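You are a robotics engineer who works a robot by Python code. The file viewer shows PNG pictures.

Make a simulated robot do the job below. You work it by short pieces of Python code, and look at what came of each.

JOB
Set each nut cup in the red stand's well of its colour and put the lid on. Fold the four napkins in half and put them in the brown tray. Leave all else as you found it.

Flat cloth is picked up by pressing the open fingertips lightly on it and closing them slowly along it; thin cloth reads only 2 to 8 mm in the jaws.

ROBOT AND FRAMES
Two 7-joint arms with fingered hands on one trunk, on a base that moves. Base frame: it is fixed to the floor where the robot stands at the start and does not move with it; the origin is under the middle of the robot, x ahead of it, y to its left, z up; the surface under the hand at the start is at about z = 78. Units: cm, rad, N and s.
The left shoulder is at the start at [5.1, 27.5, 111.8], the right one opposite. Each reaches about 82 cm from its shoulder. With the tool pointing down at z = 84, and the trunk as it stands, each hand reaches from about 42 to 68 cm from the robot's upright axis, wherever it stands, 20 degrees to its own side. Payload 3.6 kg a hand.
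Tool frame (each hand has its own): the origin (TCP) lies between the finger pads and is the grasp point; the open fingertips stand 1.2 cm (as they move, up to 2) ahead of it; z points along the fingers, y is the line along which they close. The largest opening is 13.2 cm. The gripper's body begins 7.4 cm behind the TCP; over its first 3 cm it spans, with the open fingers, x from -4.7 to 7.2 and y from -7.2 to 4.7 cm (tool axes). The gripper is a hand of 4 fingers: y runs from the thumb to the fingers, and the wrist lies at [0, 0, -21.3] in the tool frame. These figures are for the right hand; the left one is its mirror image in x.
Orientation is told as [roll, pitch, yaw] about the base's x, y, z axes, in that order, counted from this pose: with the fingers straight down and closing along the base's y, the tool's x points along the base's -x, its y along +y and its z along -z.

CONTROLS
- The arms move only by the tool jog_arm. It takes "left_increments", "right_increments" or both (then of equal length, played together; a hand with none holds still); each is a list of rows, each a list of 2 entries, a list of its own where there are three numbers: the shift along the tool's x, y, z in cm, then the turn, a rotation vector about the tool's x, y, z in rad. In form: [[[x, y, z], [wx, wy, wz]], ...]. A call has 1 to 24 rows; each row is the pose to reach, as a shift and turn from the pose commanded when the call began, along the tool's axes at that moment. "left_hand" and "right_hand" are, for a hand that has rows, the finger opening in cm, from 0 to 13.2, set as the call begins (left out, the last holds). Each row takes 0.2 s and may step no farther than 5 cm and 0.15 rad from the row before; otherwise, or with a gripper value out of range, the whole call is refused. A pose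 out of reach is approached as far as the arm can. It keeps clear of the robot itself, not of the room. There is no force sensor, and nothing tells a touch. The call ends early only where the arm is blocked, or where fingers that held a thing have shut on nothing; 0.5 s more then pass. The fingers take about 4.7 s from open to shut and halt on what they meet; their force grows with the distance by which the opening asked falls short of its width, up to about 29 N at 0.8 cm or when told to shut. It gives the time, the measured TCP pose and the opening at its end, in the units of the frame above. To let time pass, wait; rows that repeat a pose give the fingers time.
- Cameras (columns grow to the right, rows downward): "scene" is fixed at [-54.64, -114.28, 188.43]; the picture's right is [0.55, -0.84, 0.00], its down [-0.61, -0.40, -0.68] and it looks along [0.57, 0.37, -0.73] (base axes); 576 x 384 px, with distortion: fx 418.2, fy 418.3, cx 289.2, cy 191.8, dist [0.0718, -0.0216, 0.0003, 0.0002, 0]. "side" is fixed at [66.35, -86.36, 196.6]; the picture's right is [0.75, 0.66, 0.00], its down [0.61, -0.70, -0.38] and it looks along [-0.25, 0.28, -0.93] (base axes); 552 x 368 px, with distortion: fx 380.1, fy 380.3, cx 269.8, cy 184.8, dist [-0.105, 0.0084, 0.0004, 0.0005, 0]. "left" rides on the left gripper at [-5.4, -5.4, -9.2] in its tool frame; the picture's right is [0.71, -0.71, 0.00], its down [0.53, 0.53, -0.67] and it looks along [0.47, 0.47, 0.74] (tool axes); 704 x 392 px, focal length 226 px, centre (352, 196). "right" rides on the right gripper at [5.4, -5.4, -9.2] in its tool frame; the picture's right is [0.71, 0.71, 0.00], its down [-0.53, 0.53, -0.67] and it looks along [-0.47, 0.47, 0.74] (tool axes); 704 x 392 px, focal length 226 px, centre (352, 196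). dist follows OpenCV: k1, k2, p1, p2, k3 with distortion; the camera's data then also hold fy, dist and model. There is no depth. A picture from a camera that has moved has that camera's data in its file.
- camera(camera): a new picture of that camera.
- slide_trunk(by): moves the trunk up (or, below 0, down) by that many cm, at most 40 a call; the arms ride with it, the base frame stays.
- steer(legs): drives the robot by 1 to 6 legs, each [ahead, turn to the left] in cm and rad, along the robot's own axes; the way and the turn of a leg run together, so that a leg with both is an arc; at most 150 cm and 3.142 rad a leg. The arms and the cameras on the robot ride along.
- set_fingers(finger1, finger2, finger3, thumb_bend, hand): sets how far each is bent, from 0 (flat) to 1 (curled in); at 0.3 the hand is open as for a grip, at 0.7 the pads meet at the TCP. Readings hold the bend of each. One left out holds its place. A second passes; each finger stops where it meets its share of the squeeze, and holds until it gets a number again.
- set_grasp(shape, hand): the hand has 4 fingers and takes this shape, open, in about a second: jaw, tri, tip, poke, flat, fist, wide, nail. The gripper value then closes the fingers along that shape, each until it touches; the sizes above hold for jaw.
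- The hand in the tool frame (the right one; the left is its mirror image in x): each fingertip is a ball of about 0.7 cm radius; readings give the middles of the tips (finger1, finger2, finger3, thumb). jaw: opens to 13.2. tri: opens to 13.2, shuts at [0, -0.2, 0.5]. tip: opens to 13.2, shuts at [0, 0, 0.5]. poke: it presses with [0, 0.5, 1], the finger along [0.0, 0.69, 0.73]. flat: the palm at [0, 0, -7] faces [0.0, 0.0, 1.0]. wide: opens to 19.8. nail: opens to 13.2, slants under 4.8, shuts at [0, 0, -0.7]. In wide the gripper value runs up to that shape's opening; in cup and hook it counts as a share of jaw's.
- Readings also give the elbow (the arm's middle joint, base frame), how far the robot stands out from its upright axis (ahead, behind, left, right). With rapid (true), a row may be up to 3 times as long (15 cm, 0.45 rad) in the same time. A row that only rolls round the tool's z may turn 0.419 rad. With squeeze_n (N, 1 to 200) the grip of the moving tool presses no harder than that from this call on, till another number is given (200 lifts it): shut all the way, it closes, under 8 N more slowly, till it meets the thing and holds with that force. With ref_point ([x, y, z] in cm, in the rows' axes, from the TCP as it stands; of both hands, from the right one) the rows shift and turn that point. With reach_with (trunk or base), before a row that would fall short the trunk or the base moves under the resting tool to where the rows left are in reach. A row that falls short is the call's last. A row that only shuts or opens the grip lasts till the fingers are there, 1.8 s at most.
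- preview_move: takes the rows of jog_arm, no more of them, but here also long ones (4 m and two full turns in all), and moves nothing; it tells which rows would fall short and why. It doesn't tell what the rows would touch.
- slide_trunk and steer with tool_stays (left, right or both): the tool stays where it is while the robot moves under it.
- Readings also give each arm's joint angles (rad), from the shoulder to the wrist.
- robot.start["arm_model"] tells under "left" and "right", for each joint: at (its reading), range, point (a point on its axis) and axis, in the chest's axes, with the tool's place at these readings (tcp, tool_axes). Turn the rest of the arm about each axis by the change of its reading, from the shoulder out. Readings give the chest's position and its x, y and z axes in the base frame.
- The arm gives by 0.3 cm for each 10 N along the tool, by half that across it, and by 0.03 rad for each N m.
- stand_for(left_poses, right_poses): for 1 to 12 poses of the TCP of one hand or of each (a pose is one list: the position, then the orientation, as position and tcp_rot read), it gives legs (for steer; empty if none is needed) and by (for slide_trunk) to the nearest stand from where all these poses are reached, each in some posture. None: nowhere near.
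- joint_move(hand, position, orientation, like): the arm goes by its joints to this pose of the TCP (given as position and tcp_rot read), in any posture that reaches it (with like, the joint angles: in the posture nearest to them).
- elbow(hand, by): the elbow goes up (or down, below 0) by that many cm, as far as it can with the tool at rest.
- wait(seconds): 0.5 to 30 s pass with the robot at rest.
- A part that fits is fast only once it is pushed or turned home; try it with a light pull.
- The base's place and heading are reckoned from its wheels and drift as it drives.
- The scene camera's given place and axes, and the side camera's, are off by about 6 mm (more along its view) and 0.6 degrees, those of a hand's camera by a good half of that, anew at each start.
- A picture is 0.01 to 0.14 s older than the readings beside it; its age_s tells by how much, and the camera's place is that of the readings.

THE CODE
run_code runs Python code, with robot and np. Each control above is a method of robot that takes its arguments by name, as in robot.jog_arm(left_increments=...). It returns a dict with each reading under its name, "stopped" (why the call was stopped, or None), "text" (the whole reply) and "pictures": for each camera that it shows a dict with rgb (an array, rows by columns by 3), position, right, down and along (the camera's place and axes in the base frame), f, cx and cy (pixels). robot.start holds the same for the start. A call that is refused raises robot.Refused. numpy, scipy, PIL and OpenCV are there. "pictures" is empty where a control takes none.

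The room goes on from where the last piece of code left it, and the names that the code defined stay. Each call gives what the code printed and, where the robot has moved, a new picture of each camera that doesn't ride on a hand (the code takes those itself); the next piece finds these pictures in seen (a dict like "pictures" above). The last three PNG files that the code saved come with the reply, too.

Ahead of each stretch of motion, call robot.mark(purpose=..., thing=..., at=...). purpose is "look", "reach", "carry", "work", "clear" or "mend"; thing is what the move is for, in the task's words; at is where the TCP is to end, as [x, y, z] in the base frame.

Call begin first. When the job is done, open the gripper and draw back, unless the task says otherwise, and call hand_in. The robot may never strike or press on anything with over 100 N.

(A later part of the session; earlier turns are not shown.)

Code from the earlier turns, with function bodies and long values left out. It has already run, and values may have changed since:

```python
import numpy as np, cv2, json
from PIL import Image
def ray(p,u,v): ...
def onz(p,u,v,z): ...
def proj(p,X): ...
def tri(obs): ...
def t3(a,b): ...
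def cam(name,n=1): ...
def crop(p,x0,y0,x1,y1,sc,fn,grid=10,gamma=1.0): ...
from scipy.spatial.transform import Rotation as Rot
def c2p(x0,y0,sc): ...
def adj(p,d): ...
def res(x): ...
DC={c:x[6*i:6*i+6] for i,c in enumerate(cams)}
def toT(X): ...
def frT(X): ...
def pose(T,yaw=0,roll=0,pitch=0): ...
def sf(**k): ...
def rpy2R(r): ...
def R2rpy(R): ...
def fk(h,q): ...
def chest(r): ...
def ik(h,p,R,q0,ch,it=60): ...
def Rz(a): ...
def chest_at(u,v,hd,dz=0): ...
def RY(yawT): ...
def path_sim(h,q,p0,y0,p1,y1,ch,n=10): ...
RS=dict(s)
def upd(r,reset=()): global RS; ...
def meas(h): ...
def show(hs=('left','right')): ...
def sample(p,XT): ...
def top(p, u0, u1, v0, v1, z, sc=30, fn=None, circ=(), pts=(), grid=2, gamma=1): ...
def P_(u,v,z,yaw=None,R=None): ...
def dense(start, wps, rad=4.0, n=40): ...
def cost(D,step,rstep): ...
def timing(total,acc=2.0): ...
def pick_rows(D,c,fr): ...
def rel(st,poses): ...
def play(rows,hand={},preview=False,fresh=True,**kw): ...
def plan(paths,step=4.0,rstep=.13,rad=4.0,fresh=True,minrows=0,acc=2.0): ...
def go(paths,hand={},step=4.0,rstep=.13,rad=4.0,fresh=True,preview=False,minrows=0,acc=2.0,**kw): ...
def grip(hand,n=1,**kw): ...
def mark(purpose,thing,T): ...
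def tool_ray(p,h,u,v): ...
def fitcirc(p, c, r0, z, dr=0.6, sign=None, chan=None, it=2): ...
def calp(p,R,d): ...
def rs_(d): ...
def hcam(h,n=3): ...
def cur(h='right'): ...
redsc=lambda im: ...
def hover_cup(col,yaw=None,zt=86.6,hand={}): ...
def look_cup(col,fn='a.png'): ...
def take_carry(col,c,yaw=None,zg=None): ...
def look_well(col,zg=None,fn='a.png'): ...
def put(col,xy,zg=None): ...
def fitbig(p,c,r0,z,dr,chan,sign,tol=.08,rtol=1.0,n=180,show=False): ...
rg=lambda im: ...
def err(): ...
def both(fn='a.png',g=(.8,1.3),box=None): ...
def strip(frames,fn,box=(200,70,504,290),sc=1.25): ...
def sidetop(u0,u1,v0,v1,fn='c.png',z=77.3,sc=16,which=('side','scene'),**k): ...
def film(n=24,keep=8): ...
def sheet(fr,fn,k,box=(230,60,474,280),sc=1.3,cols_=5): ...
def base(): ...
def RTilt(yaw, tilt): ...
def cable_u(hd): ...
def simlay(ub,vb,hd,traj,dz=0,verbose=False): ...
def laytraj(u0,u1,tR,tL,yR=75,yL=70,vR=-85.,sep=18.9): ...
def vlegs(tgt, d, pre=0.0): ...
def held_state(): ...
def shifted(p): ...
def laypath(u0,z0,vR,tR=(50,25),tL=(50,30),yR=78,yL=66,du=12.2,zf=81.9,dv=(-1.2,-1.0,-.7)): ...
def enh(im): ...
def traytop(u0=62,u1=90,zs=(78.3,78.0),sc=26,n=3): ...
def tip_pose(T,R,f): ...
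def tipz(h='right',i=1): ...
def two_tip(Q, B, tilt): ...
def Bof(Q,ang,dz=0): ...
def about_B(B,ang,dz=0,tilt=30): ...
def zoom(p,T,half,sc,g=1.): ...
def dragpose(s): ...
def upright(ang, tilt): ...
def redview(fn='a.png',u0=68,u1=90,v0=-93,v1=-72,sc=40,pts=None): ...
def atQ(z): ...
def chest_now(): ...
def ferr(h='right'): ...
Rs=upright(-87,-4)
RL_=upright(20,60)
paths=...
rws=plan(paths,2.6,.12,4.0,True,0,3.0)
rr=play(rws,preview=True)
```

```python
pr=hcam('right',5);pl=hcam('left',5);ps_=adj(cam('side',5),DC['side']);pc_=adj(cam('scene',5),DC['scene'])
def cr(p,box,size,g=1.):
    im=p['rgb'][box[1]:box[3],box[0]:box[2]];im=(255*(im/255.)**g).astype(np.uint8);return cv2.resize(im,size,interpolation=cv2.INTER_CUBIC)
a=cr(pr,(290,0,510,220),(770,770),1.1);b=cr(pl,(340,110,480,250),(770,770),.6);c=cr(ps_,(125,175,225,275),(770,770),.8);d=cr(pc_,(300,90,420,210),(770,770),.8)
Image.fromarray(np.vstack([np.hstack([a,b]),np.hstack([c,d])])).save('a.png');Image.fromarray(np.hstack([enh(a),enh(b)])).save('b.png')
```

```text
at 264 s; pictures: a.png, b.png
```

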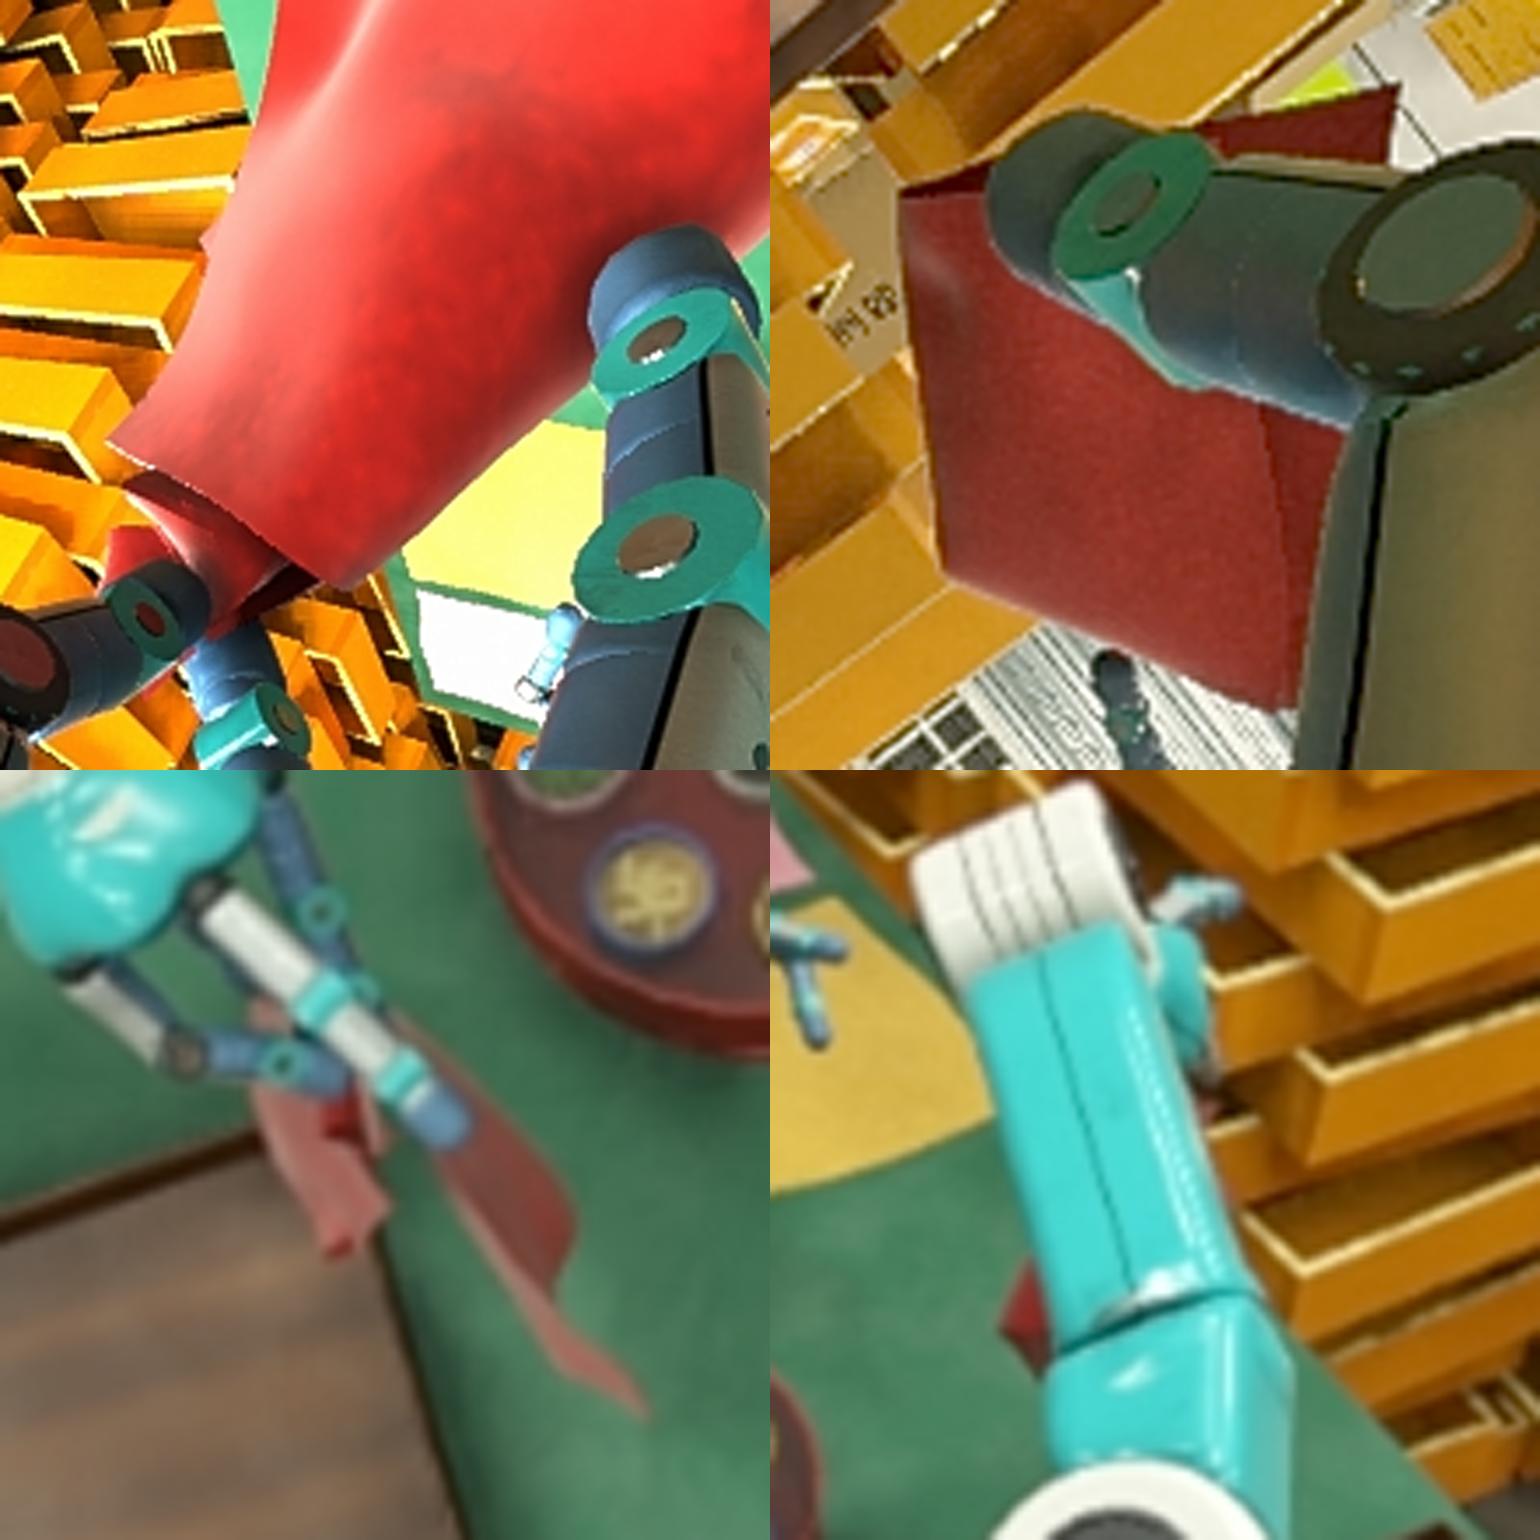

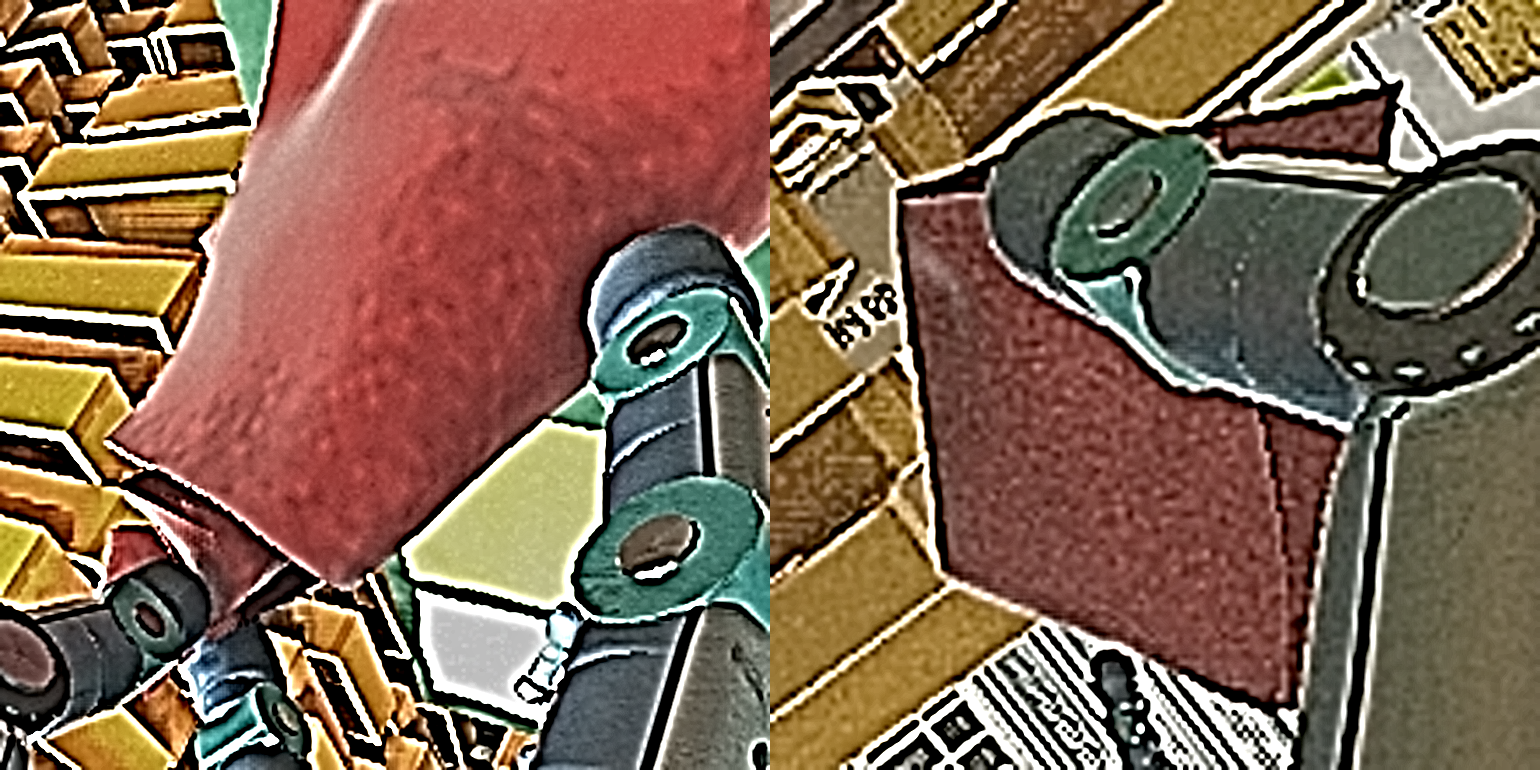

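```python
def vview(p,C,az,w,h,sc=30,g=1.,fn=None):
    # upright plane through C, seen from azimuth az (degrees from u); returns picture with cm ticks
    n=np.array([np.cos(np.radians(az)),np.sin(np.radians(az)),0]);e=np.array([-n[1],n[0],0])
    a=(np.arange(int(w*sc))+.5)/sc-w/2;z=h/2-(np.arange(int(h*sc))+.5)/sc;A,Z=np.meshgrid(a,z)
    X=np.array(C)+A[...,None]*e+Z[...,None]*np.array([0,0,1.]);im=sample(p,X).copy();im=(255*(im/255.)**g).astype(np.uint8)
    for k in range(int(C[2]-h/2)+1,int(C[2]+h/2)+1,2): y=int((C[2]+h/2-k)*sc);cv2.line(im,(0,y),(10,y),(255,255,255),1);cv2.putText(im,str(k),(12,y+4),0,.4,(255,255,255),1)
    for k in range(-int(w/2),int(w/2)+1,2): x=int((k+w/2)*sc);cv2.line(im,(x,0),(x,10),(255,255,255),1);cv2.putText(im,str(k),(x-8,22),0,.4,(255,255,255),1)
    if fn: Image.fromarray(im).save(fn)
    return im
vview(pl,[68,-54,103],110,36,36,24,.6,'a.png')
print(tri([(pl,(454.2,126)),(ps_,(209.4,259.4))]) if False else '')
```

```text
at 264 s; pictures: a.png
```

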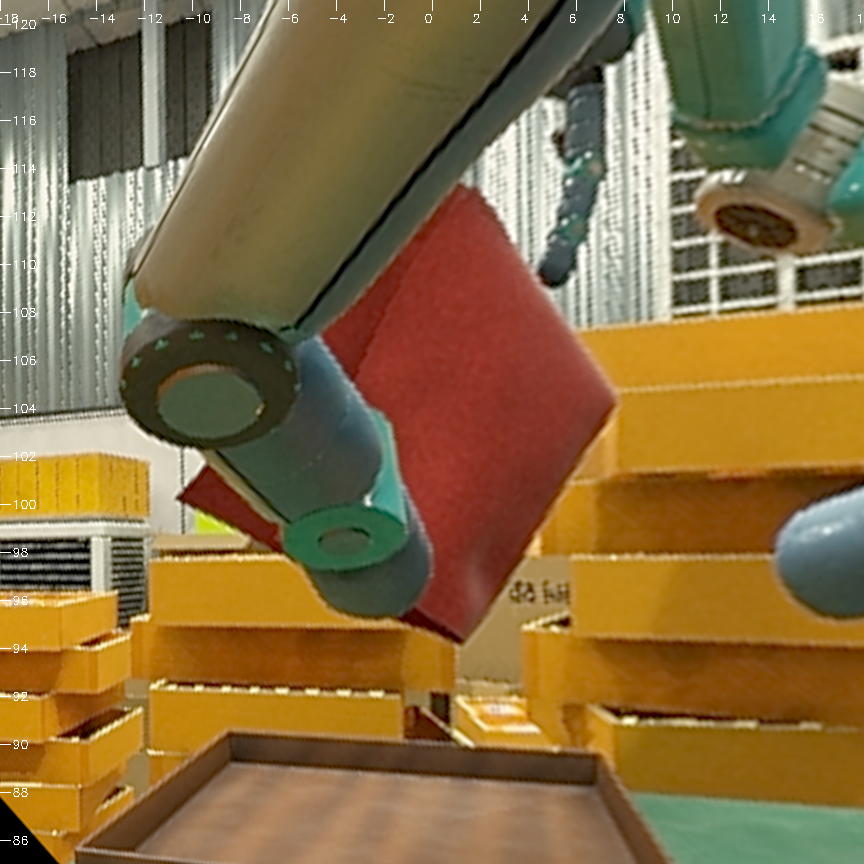

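```python
for nm,ob in (('corner',[(pl,454.2,126),(ps_,209.4,259.4)]),('foldL',[(pl,363.6,145.5),(ps_,199.7,234.7)]),('foldL2',[(pl,363.6,145.5),(ps_,197,242)])):
    X,e=tri(ob);print(nm,toT(X).round(1),e)
print('right tcp in side',proj(ps_,meas('right')[0]),'left tcp',proj(ps_,meas('left')[0]))
im=cv2.resize(ps_['rgb'][150:280,130:330],None,fx=8,fy=8,interpolation=cv2.INTER_CUBIC)
for h in('left','right'):
    m=meas(h)
    for f in RS[h+'_fingertips']:
        x,y=proj(ps_,m[0]+m[1]@np.array(f))[0];cv2.drawMarker(im,(int((x-130+.5)*8),int((y-150+.5)*8)),(255,0,255),0,14)
for (a,b),c in(((454.2,126),(0,255,255)),((363.6,145.5),(255,255,0)),((372,214),(255,255,255))):
    o,d=ray(pl,a,b)
    for t in np.arange(22,46,1.):
        x,y=proj(ps_,o+d*t)[0];cv2.circle(im,(int((x-130+.5)*8),int((y-150+.5)*8)),2,c,-1)
Image.fromarray(im).save('a.png')
```

```text
corner [ 78.3 -50.2 100.3] [0.36, 0.36]
foldL [ 68.2 -51.4  94.2] [1.53, 1.53]
foldL2 [ 69.  -52.8  93.9] [2.33, 2.33]
right tcp in side [[165.78 209.26]] left tcp [[268.89 186.26]]
at 264 s; pictures: a.png
```

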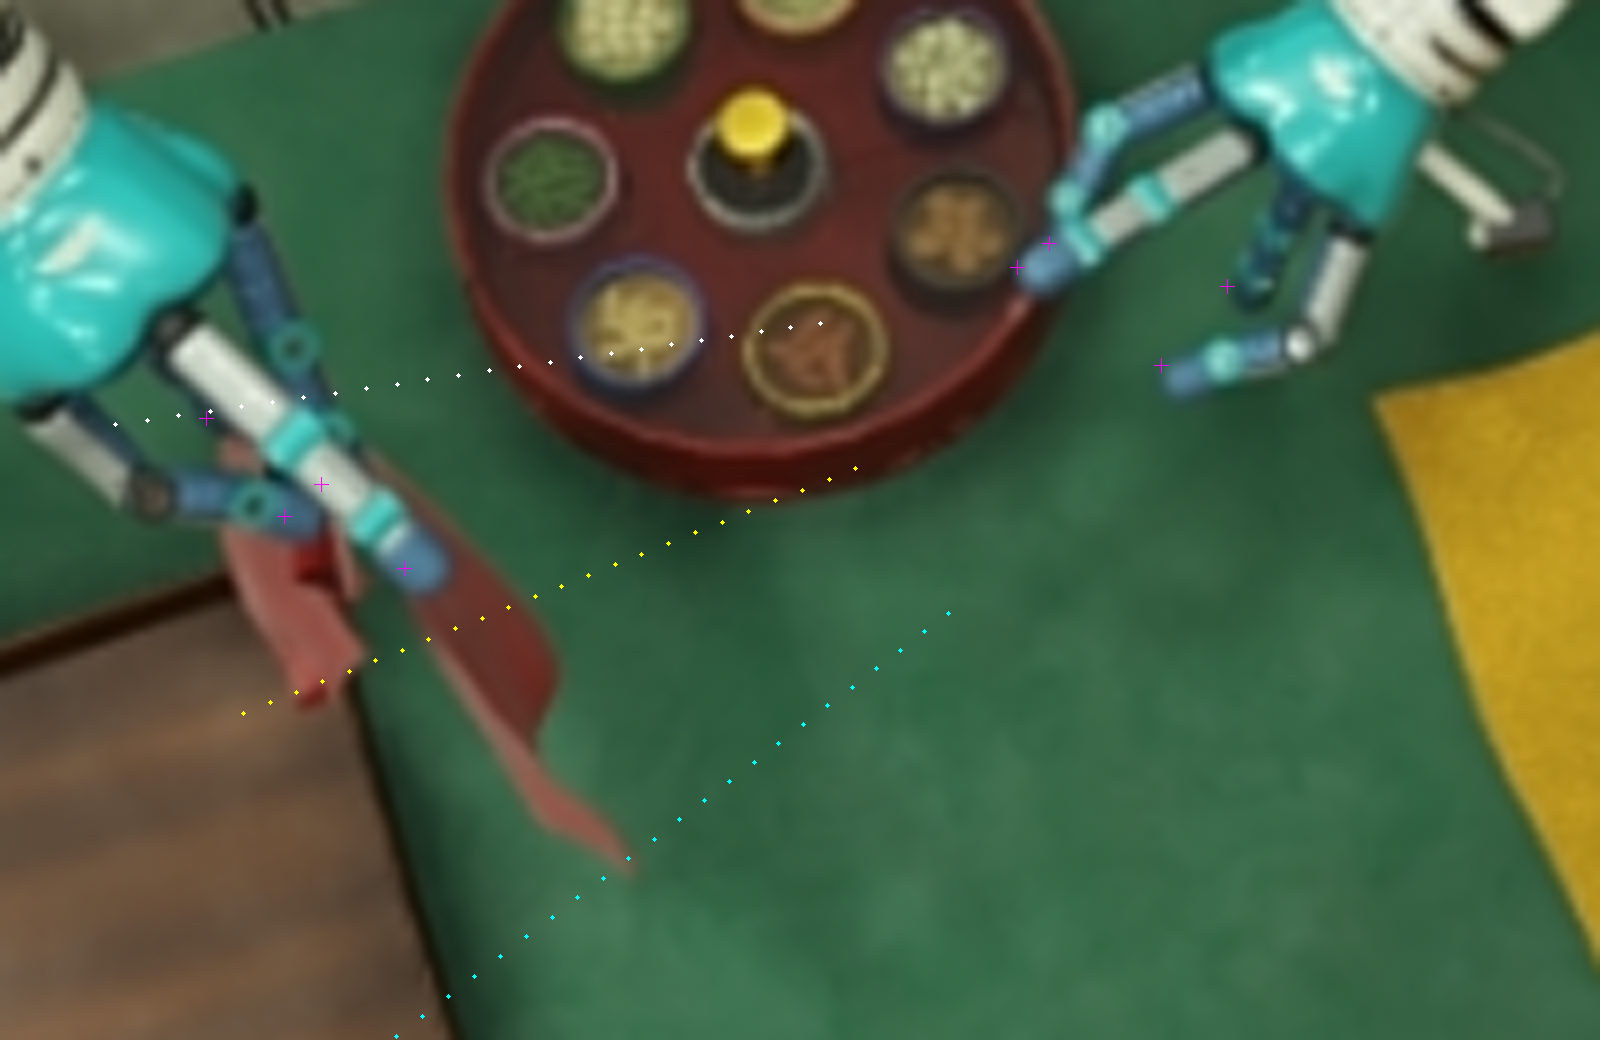

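```python
RR_=upright(3,-40);RL_=upright(2,60)
paths={'right':[(frT([69,-58,115]),upright(-28,-40)),(frT([70,-60,115]),RR_)],'left':[(frT([67,-34,100]),upright(11,60)),(frT([69.5,-40,102]),RL_)]}
rws=plan(paths,2.0,.1,4.0,False,0,3.0)
rr=play(rws,preview=True,fresh=False)
if 'every row' in rr['text']:
    mark('mend','red napkin',[69.5,-40,102])
    r=play(rws,fresh=False);show()
def airview(C,fn='a.png'):
    global pr,pl,ps_
    pr=hcam('right',2);pl=hcam('left',2);ps_=adj(cam('side',2),DC['side'])
    x,y=proj(ps_,frT(C))[0].astype(int);c=cr(ps_,(x-45,y-45,x+45,y+45),(720,720),.8)
    a=cv2.resize((255*(pl['rgb'][:330,200:530]/255.)**.6).astype(np.uint8),(990,990),interpolation=cv2.INTER_CUBIC)
    b=cv2.resize(pr['rgb'],(720,400))[:270]
    Image.fromarray(np.hstack([a,np.vstack([c,b])])).save(fn);print('side crop origin',x-45,y-45,'scale 8; left origin 200,0 scale 3')
airview([70,-50,102])
```

```text
every row is in reach
t 266.9 base [ 15.6  -44.38] 2.7 chest [-7.81, -46.85, 109.19] [0.8866, -0.4594, -0.0532]
left [ 69.45 -40.04 102.16] [-0.11 60.33 92.08] w 4.69 elbow [ 47.29  -4.95 102.6 ] q [1.194, 0.613, -0.642, 1.393, -1.267, 1.185, 0.805]
right [ 69.9  -60.07 115.07] [  0.11 -40.22  92.94] w 0.0 elbow [ 48.16 -87.1  118.99] q [1.656, 1.004, -0.96, 1.204, -0.937, 1.574, 0.726]
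side crop origin 154 181 scale 8; left origin 200,0 scale 3
at 268 s; pictures: scene, side, a.png
```

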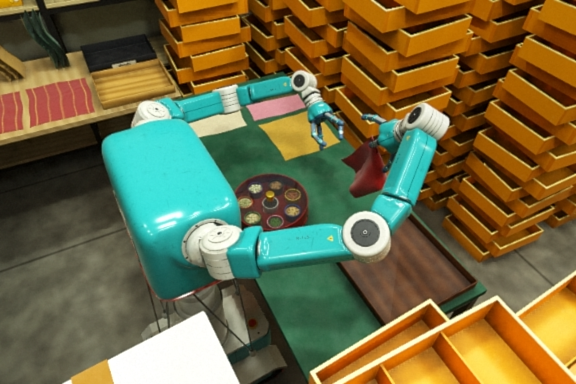

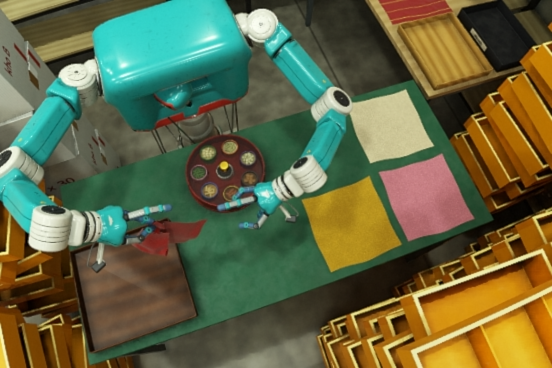

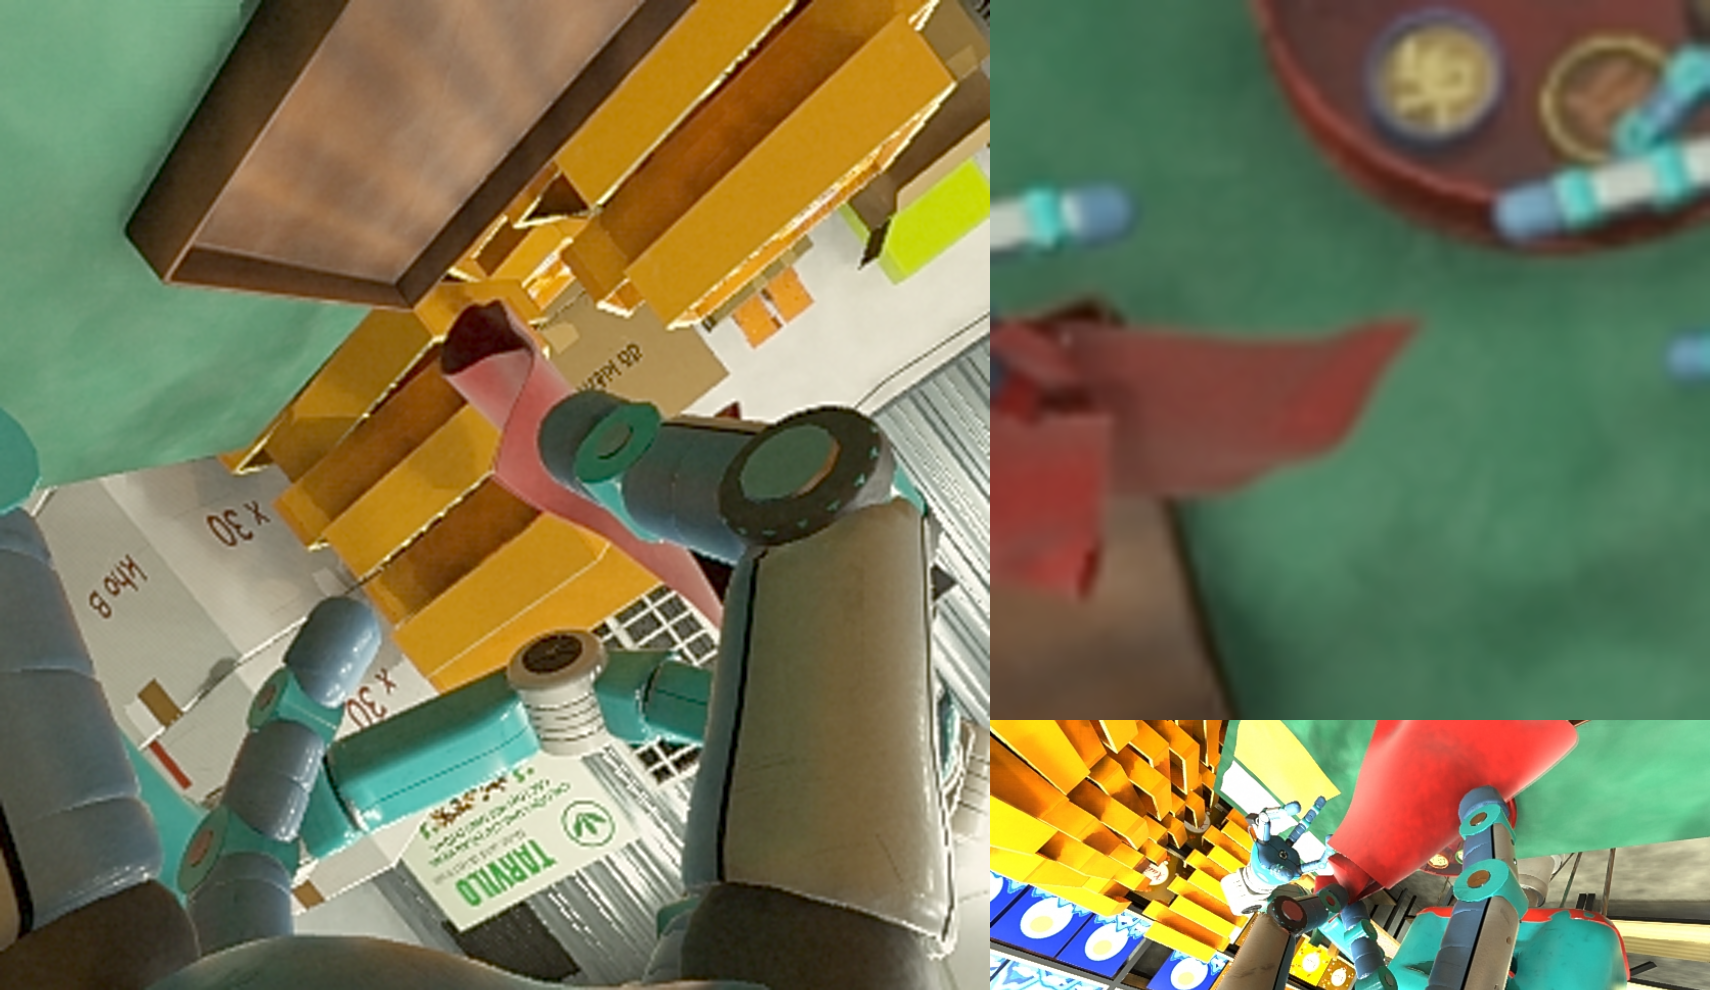

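```python
def fixedview(C,half=40,sc=10,fn='a.png',extra=()):
    global ps_,pc_
    ps_=adj(cam('side',2),DC['side']);pc_=adj(cam('scene',2),DC['scene']);out=[]
    for p in(ps_,pc_):
        x,y=proj(p,frT(C))[0].astype(int);x0,y0=x-half,y-half;im=cr(p,(x0,y0,x+half,y+half),(2*half*sc,2*half*sc),.8)
        for h in('left','right'):
            m=meas(h)
            for f in RS[h+'_fingertips']:
                a,b=proj(p,m[0]+m[1]@np.array(f)+frT(OFF))[0];cv2.drawMarker(im,(int((a-x0+.5)*sc),int((b-y0+.5)*sc)),(255,0,255),0,12)
        for T in extra:
            a,b=proj(p,frT(np.array(T)+OFF))[0];cv2.drawMarker(im,(int((a-x0+.5)*sc),int((b-y0+.5)*sc)),(255,255,0),1,12)
        for k in range((x0//10+1)*10,x0+2*half,10): cv2.line(im,(int((k-x0+.5)*sc),0),(int((k-x0+.5)*sc),10),(255,255,255),1);cv2.putText(im,str(k),(int((k-x0)*sc)-10,24),0,.45,(255,255,255),1)
        for k in range((y0//10+1)*10,y0+2*half,10): cv2.line(im,(0,int((k-y0+.5)*sc)),(10,int((k-y0+.5)*sc)),(255,255,255),1);cv2.putText(im,str(k),(12,int((k-y0+.5)*sc)+4),0,.45,(255,255,255),1)
        print('origin',x0,y0);out.append(im)
    Image.fromarray(np.hstack(out)).save(fn)
OFF=np.array([0,.9,0])
fixedview([70,-47,103],half=44,sc=10)
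```

```text
origin 166 177
origin 300 106
at 268 s; pictures: a.png
```

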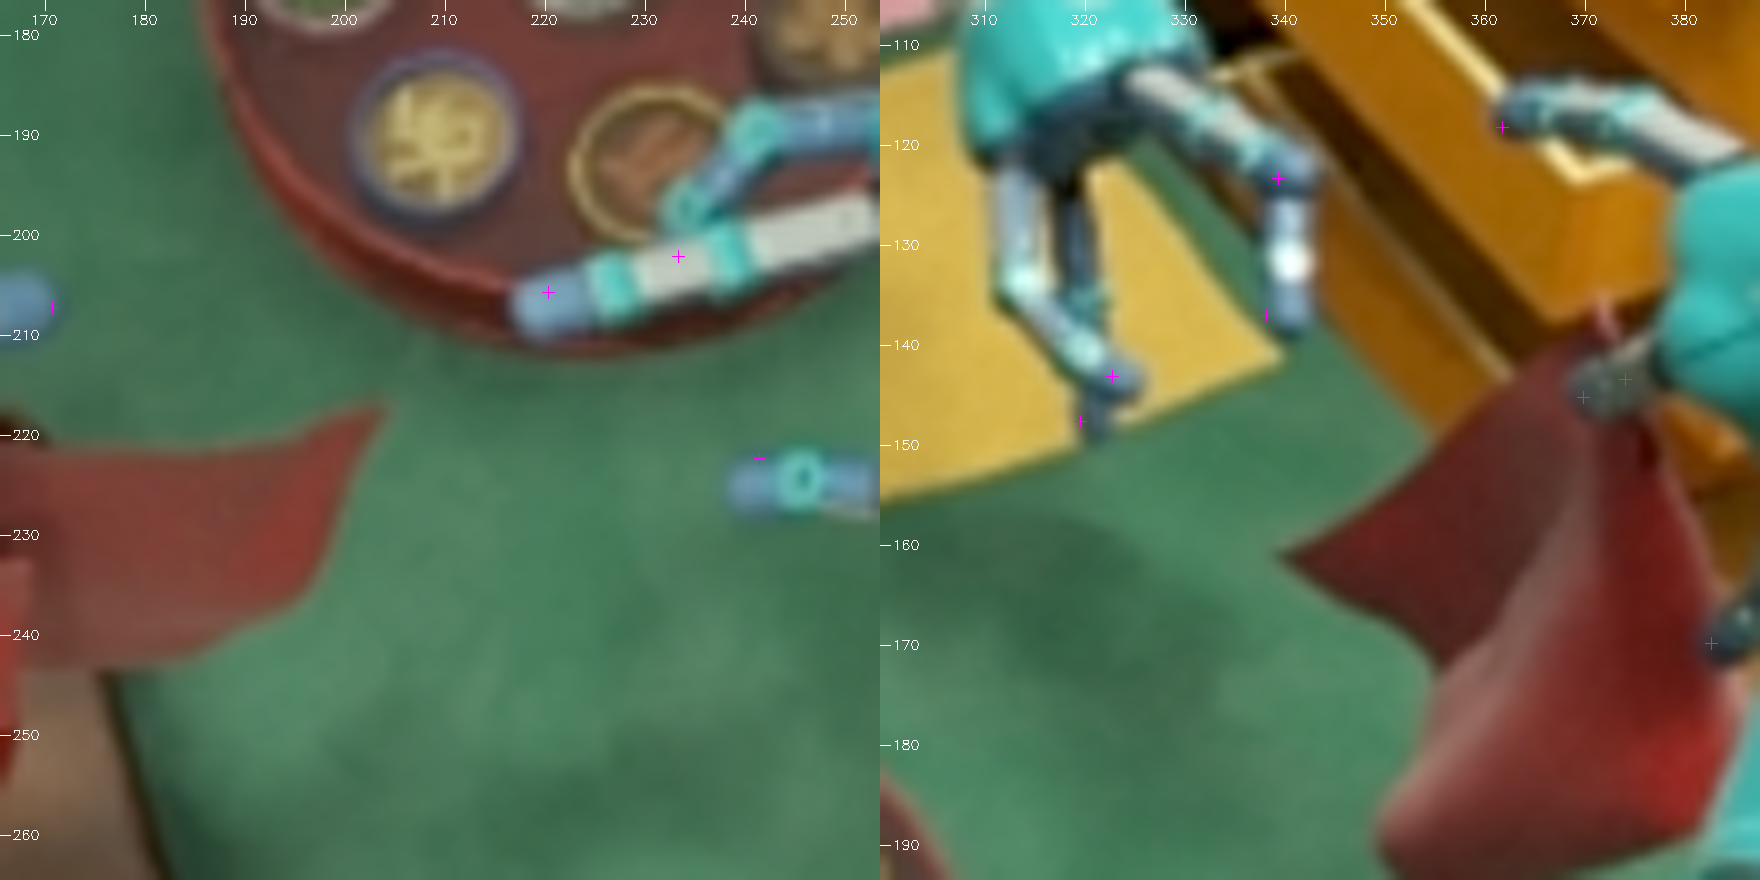

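```python
Xc,e=tri([(ps_,204.2,216.5),(pc_,338.7,160.9)]);print('corner',toT(Xc).round(2),e)
for nm,a,b,i in(('thumb',(240.7,225.),(340.7,136.7),3),('upper',(219.7,207),(341.3,122.5),2)):
    X,e=tri([(ps_,*a),(pc_,*b)]);print(nm,toT(X).round(2),e,'told',tipz('left',i).round(2),'diff',(toT(X)-tipz('left',i)).round(2))
X,e=tri([(ps_,196.5,235.5),(pc_,354.5,171.5)]);print('edge kink',toT(X).round(2),e)
X,e=tri([(ps_,190,221),(pc_,352,152)]);print('far edge',toT(X).round(2),e)
print(RS['right_width'])
fixedview([70,-47,103],half=44,sc=10)
```

```text
corner [ 67.41 -48.19 100.85] [0.0, 0.0]
thumb [ 73.13 -39.82 102.2 ] [0.0, 0.0] told [ 72.45 -40.32 101.98] diff [0.68 0.49 0.21]
upper [ 70.05 -43.37 111.41] [0.05, 0.05] told [ 69.63 -44.01 111.04] diff [0.41 0.63 0.37]
edge kink [ 70.98 -51.9   98.04] [0.19, 0.19]
far edge [ 69.33 -51.49 106.37] [0.05, 0.05]
0.0
origin 166 177
origin 300 106
at 268 s; pictures: a.png
```

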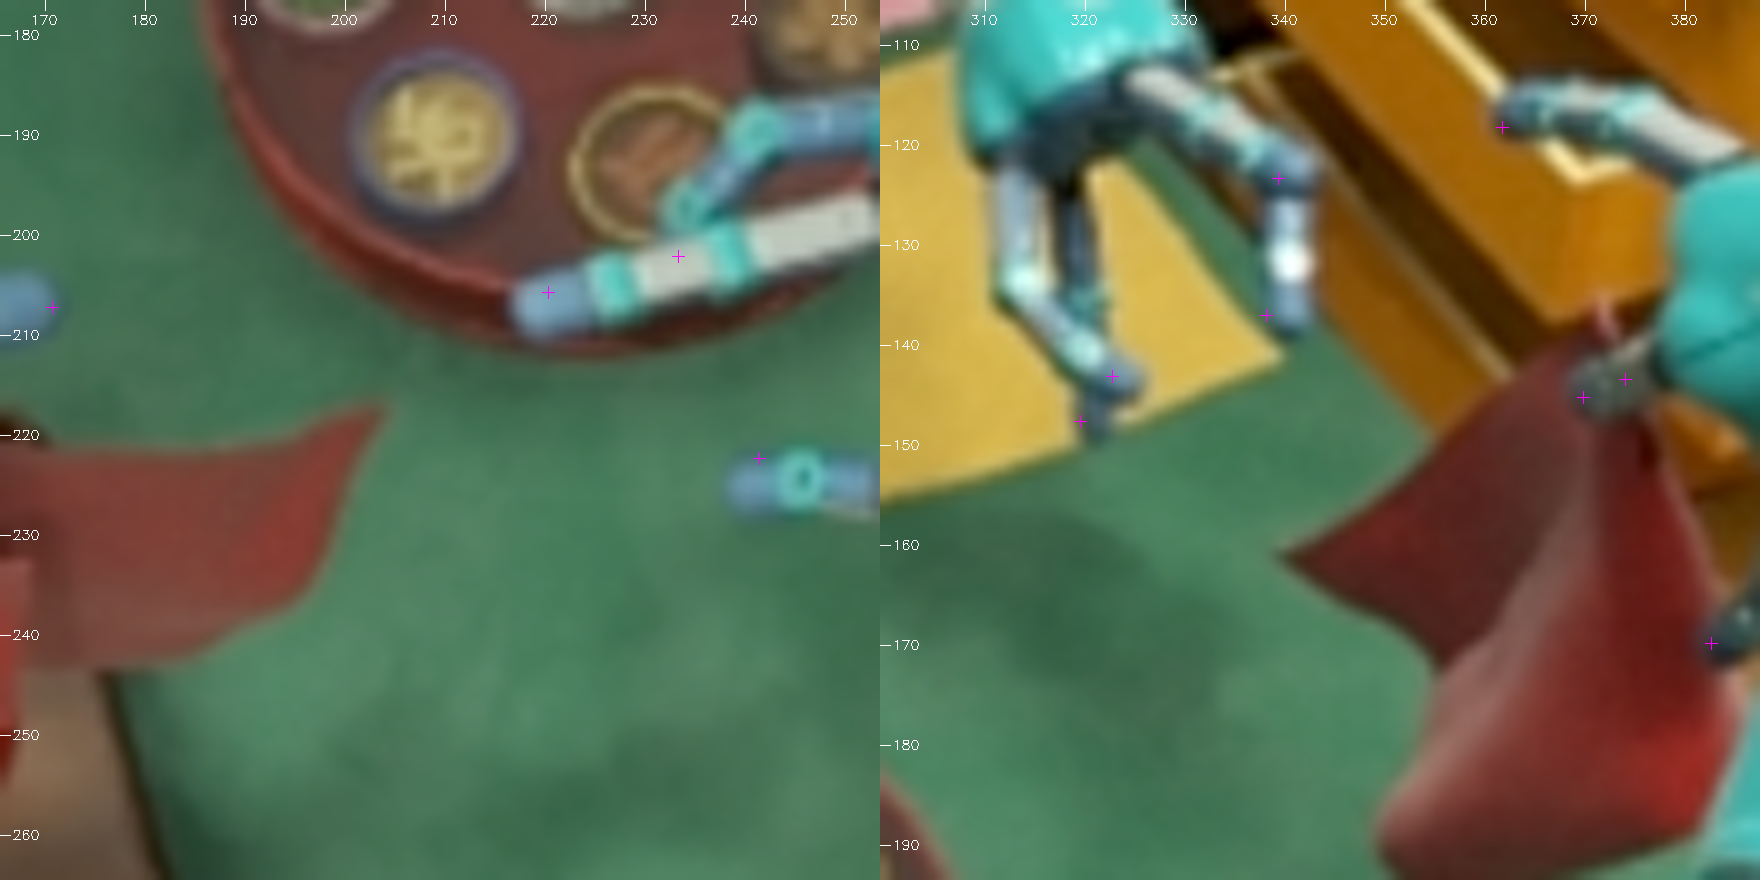

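```python
OFF=np.array([.55,.55,.3]);Ck=np.array([66.85,-48.75,100.55]);inw=np.array([.61,-.76,.23])
RL_=upright(36,70);zt=toT(RL_[:,2]);G=Ck+1.25*inw-.6*zt;print('grasp TCP',G,zt)
pre=G-4.2*zt
mark('mend','red napkin',pre)
rws=plan({'left':[(frT(pre),RL_)]},1.6,.1,2.0,False,0,2.0)
rr=play(rws,preview=True,fresh=False)
if 'every row' in rr['text']:
    r=play(rws,fresh=False);show()
    pl=hcam('left',3);im=cv2.resize((255*(pl['rgb'][40:300,230:490]/255.)**.6).astype(np.uint8),None,fx=4,fy=4,interpolation=cv2.INTER_CUBIC)
    for T,c in((Ck,(255,255,0)),(Ck+1.25*inw,(0,255,0))):
        a,b=proj(pl,frT(T))[0];cv2.drawMarker(im,(int((a-230+.5)*4),int((b-40+.5)*4)),c,1,14)
    Image.fromarray(im).save('b.png');fixedview([68,-49,102],half=36,sc=12,extra=[Ck])
```

```text
grasp TCP [ 67.28 -49.24 101.04] [ 0.55 -0.76 -0.34]
every row is in reach
t 270.2 base [ 15.6  -44.38] 2.7 chest [-7.82, -46.85, 109.19] [0.8866, -0.4594, -0.0532]
left [ 64.89 -46.06 102.66] [ -0.17  70.07 125.77] w 4.66 elbow [45.41 -4.85 97.71] q [1.042, 0.578, -0.745, 2.035, -2.379, 0.922, 2.065]
right [ 69.9  -60.01 115.12] [  0.11 -40.11  93.  ] w 0.0 elbow [ 48.16 -87.1  118.99] q [1.656, 1.002, -0.96, 1.203, -0.937, 1.573, 0.728]
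origin 165 182
origin 306 123
at 270 s; pictures: scene, side, b.png, a.png
```

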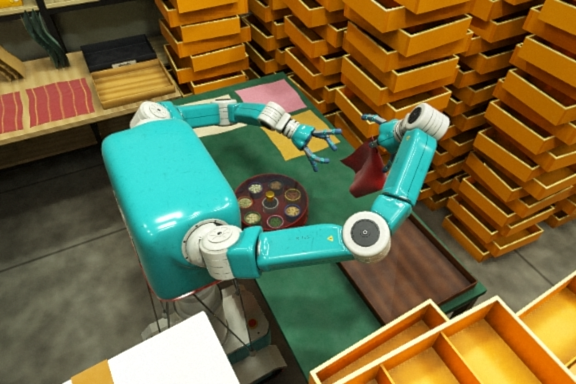

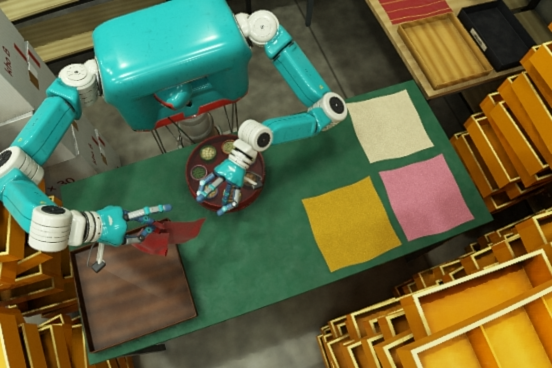

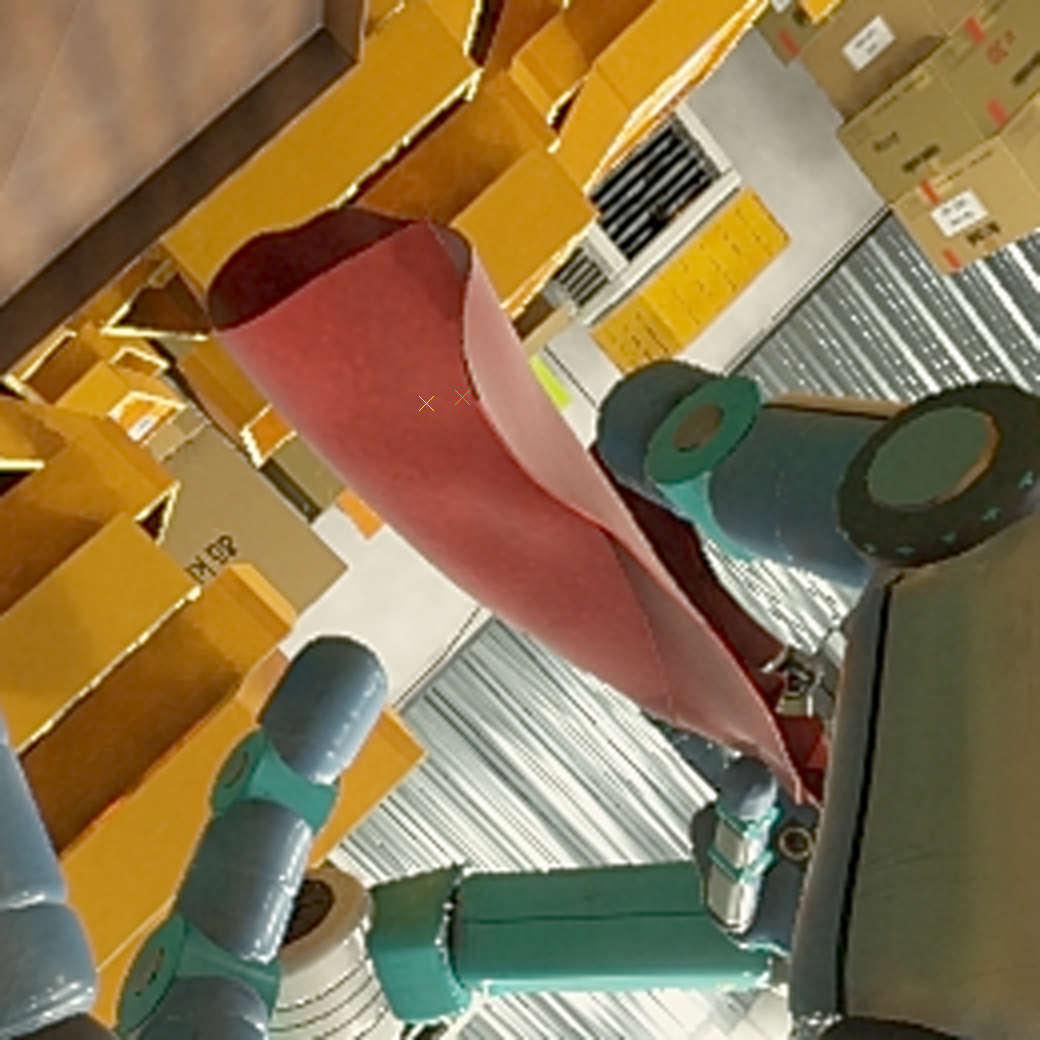

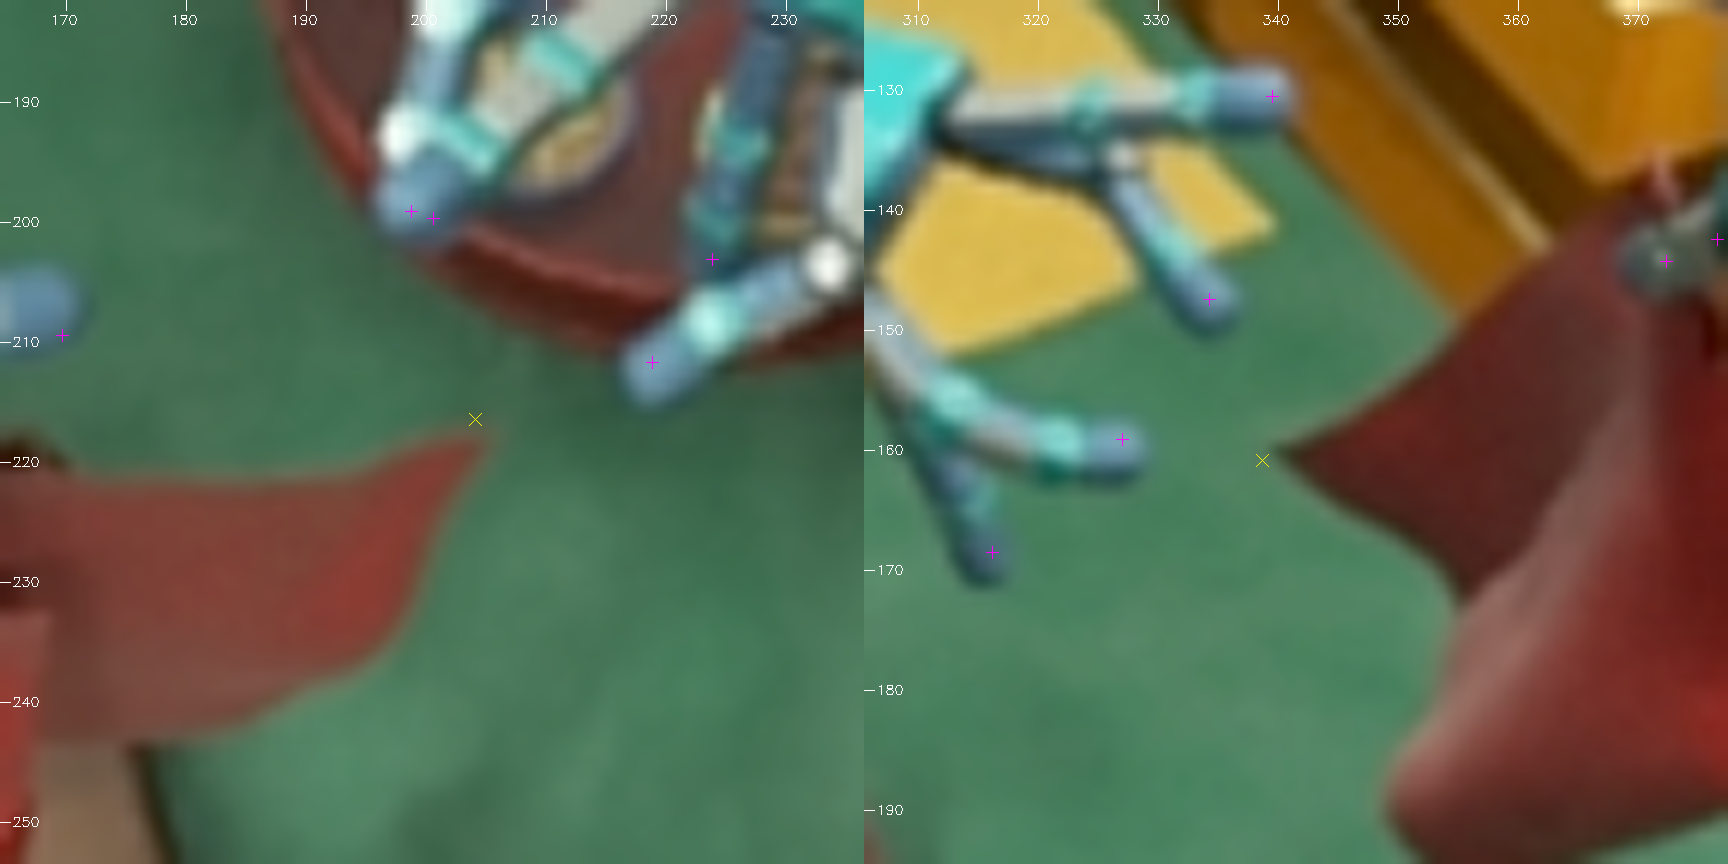

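```python
def told_cam(p): return {**p,'position':np.array(p['position'])-frT(OFF)}
X,e=tri([(told_cam(ps_),205.5,218.),(told_cam(pc_),339.3,160.),(pl,349,139.5)]);Ck=toT(X);print(Ck,e)
G=Ck+1.2*inw-.65*zt;mark('mend','red napkin',G)
rws=plan({'left':[(frT(G),RL_)]},1.4,.1,2.0,False,0,2.0)
r=play(rws,{'left':2.6},fresh=False)
r=grip({'left':0},squeeze_n=14);show();print(RS['left_fingertips'])
pl=hcam('left',3);im=cv2.resize((255*(pl['rgb'][40:300,230:490]/255.)**.6).astype(np.uint8),None,fx=4,fy=4,interpolation=cv2.INTER_CUBIC)
Image.fromarray(im).save('b.png');fixedview([68,-49,102],half=36,sc=12,extra=[Ck])
```

```text
[ 67.35 -48.53 100.84] [0.11, 0.26, 0.23]
t 273.2 base [ 15.6  -44.38] 2.7 chest [-7.82, -46.84, 109.19] [0.8866, -0.4594, -0.0531]
left [ 67.7  -48.92 101.56] [ -0.4   70.07 125.54] w 0.0 elbow [46.45 -7.86 97.59] q [1.08, 0.485, -0.78, 1.876, -2.396, 0.867, 2.012]
right [ 69.9  -60.01 115.12] [  0.11 -40.11  93.  ] w 0.0 elbow [ 48.16 -87.1  118.99] q [1.656, 1.002, -0.96, 1.204, -0.937, 1.573, 0.728]
[[-9.1, 0.06, -0.56], [-0.06, 0.37, 0.5], [9.28, 0.06, -0.69], [-0.03, -0.38, 0.5]]
origin 165 182
origin 306 123
at 274 s; pictures: scene, side, b.png, a.png
```

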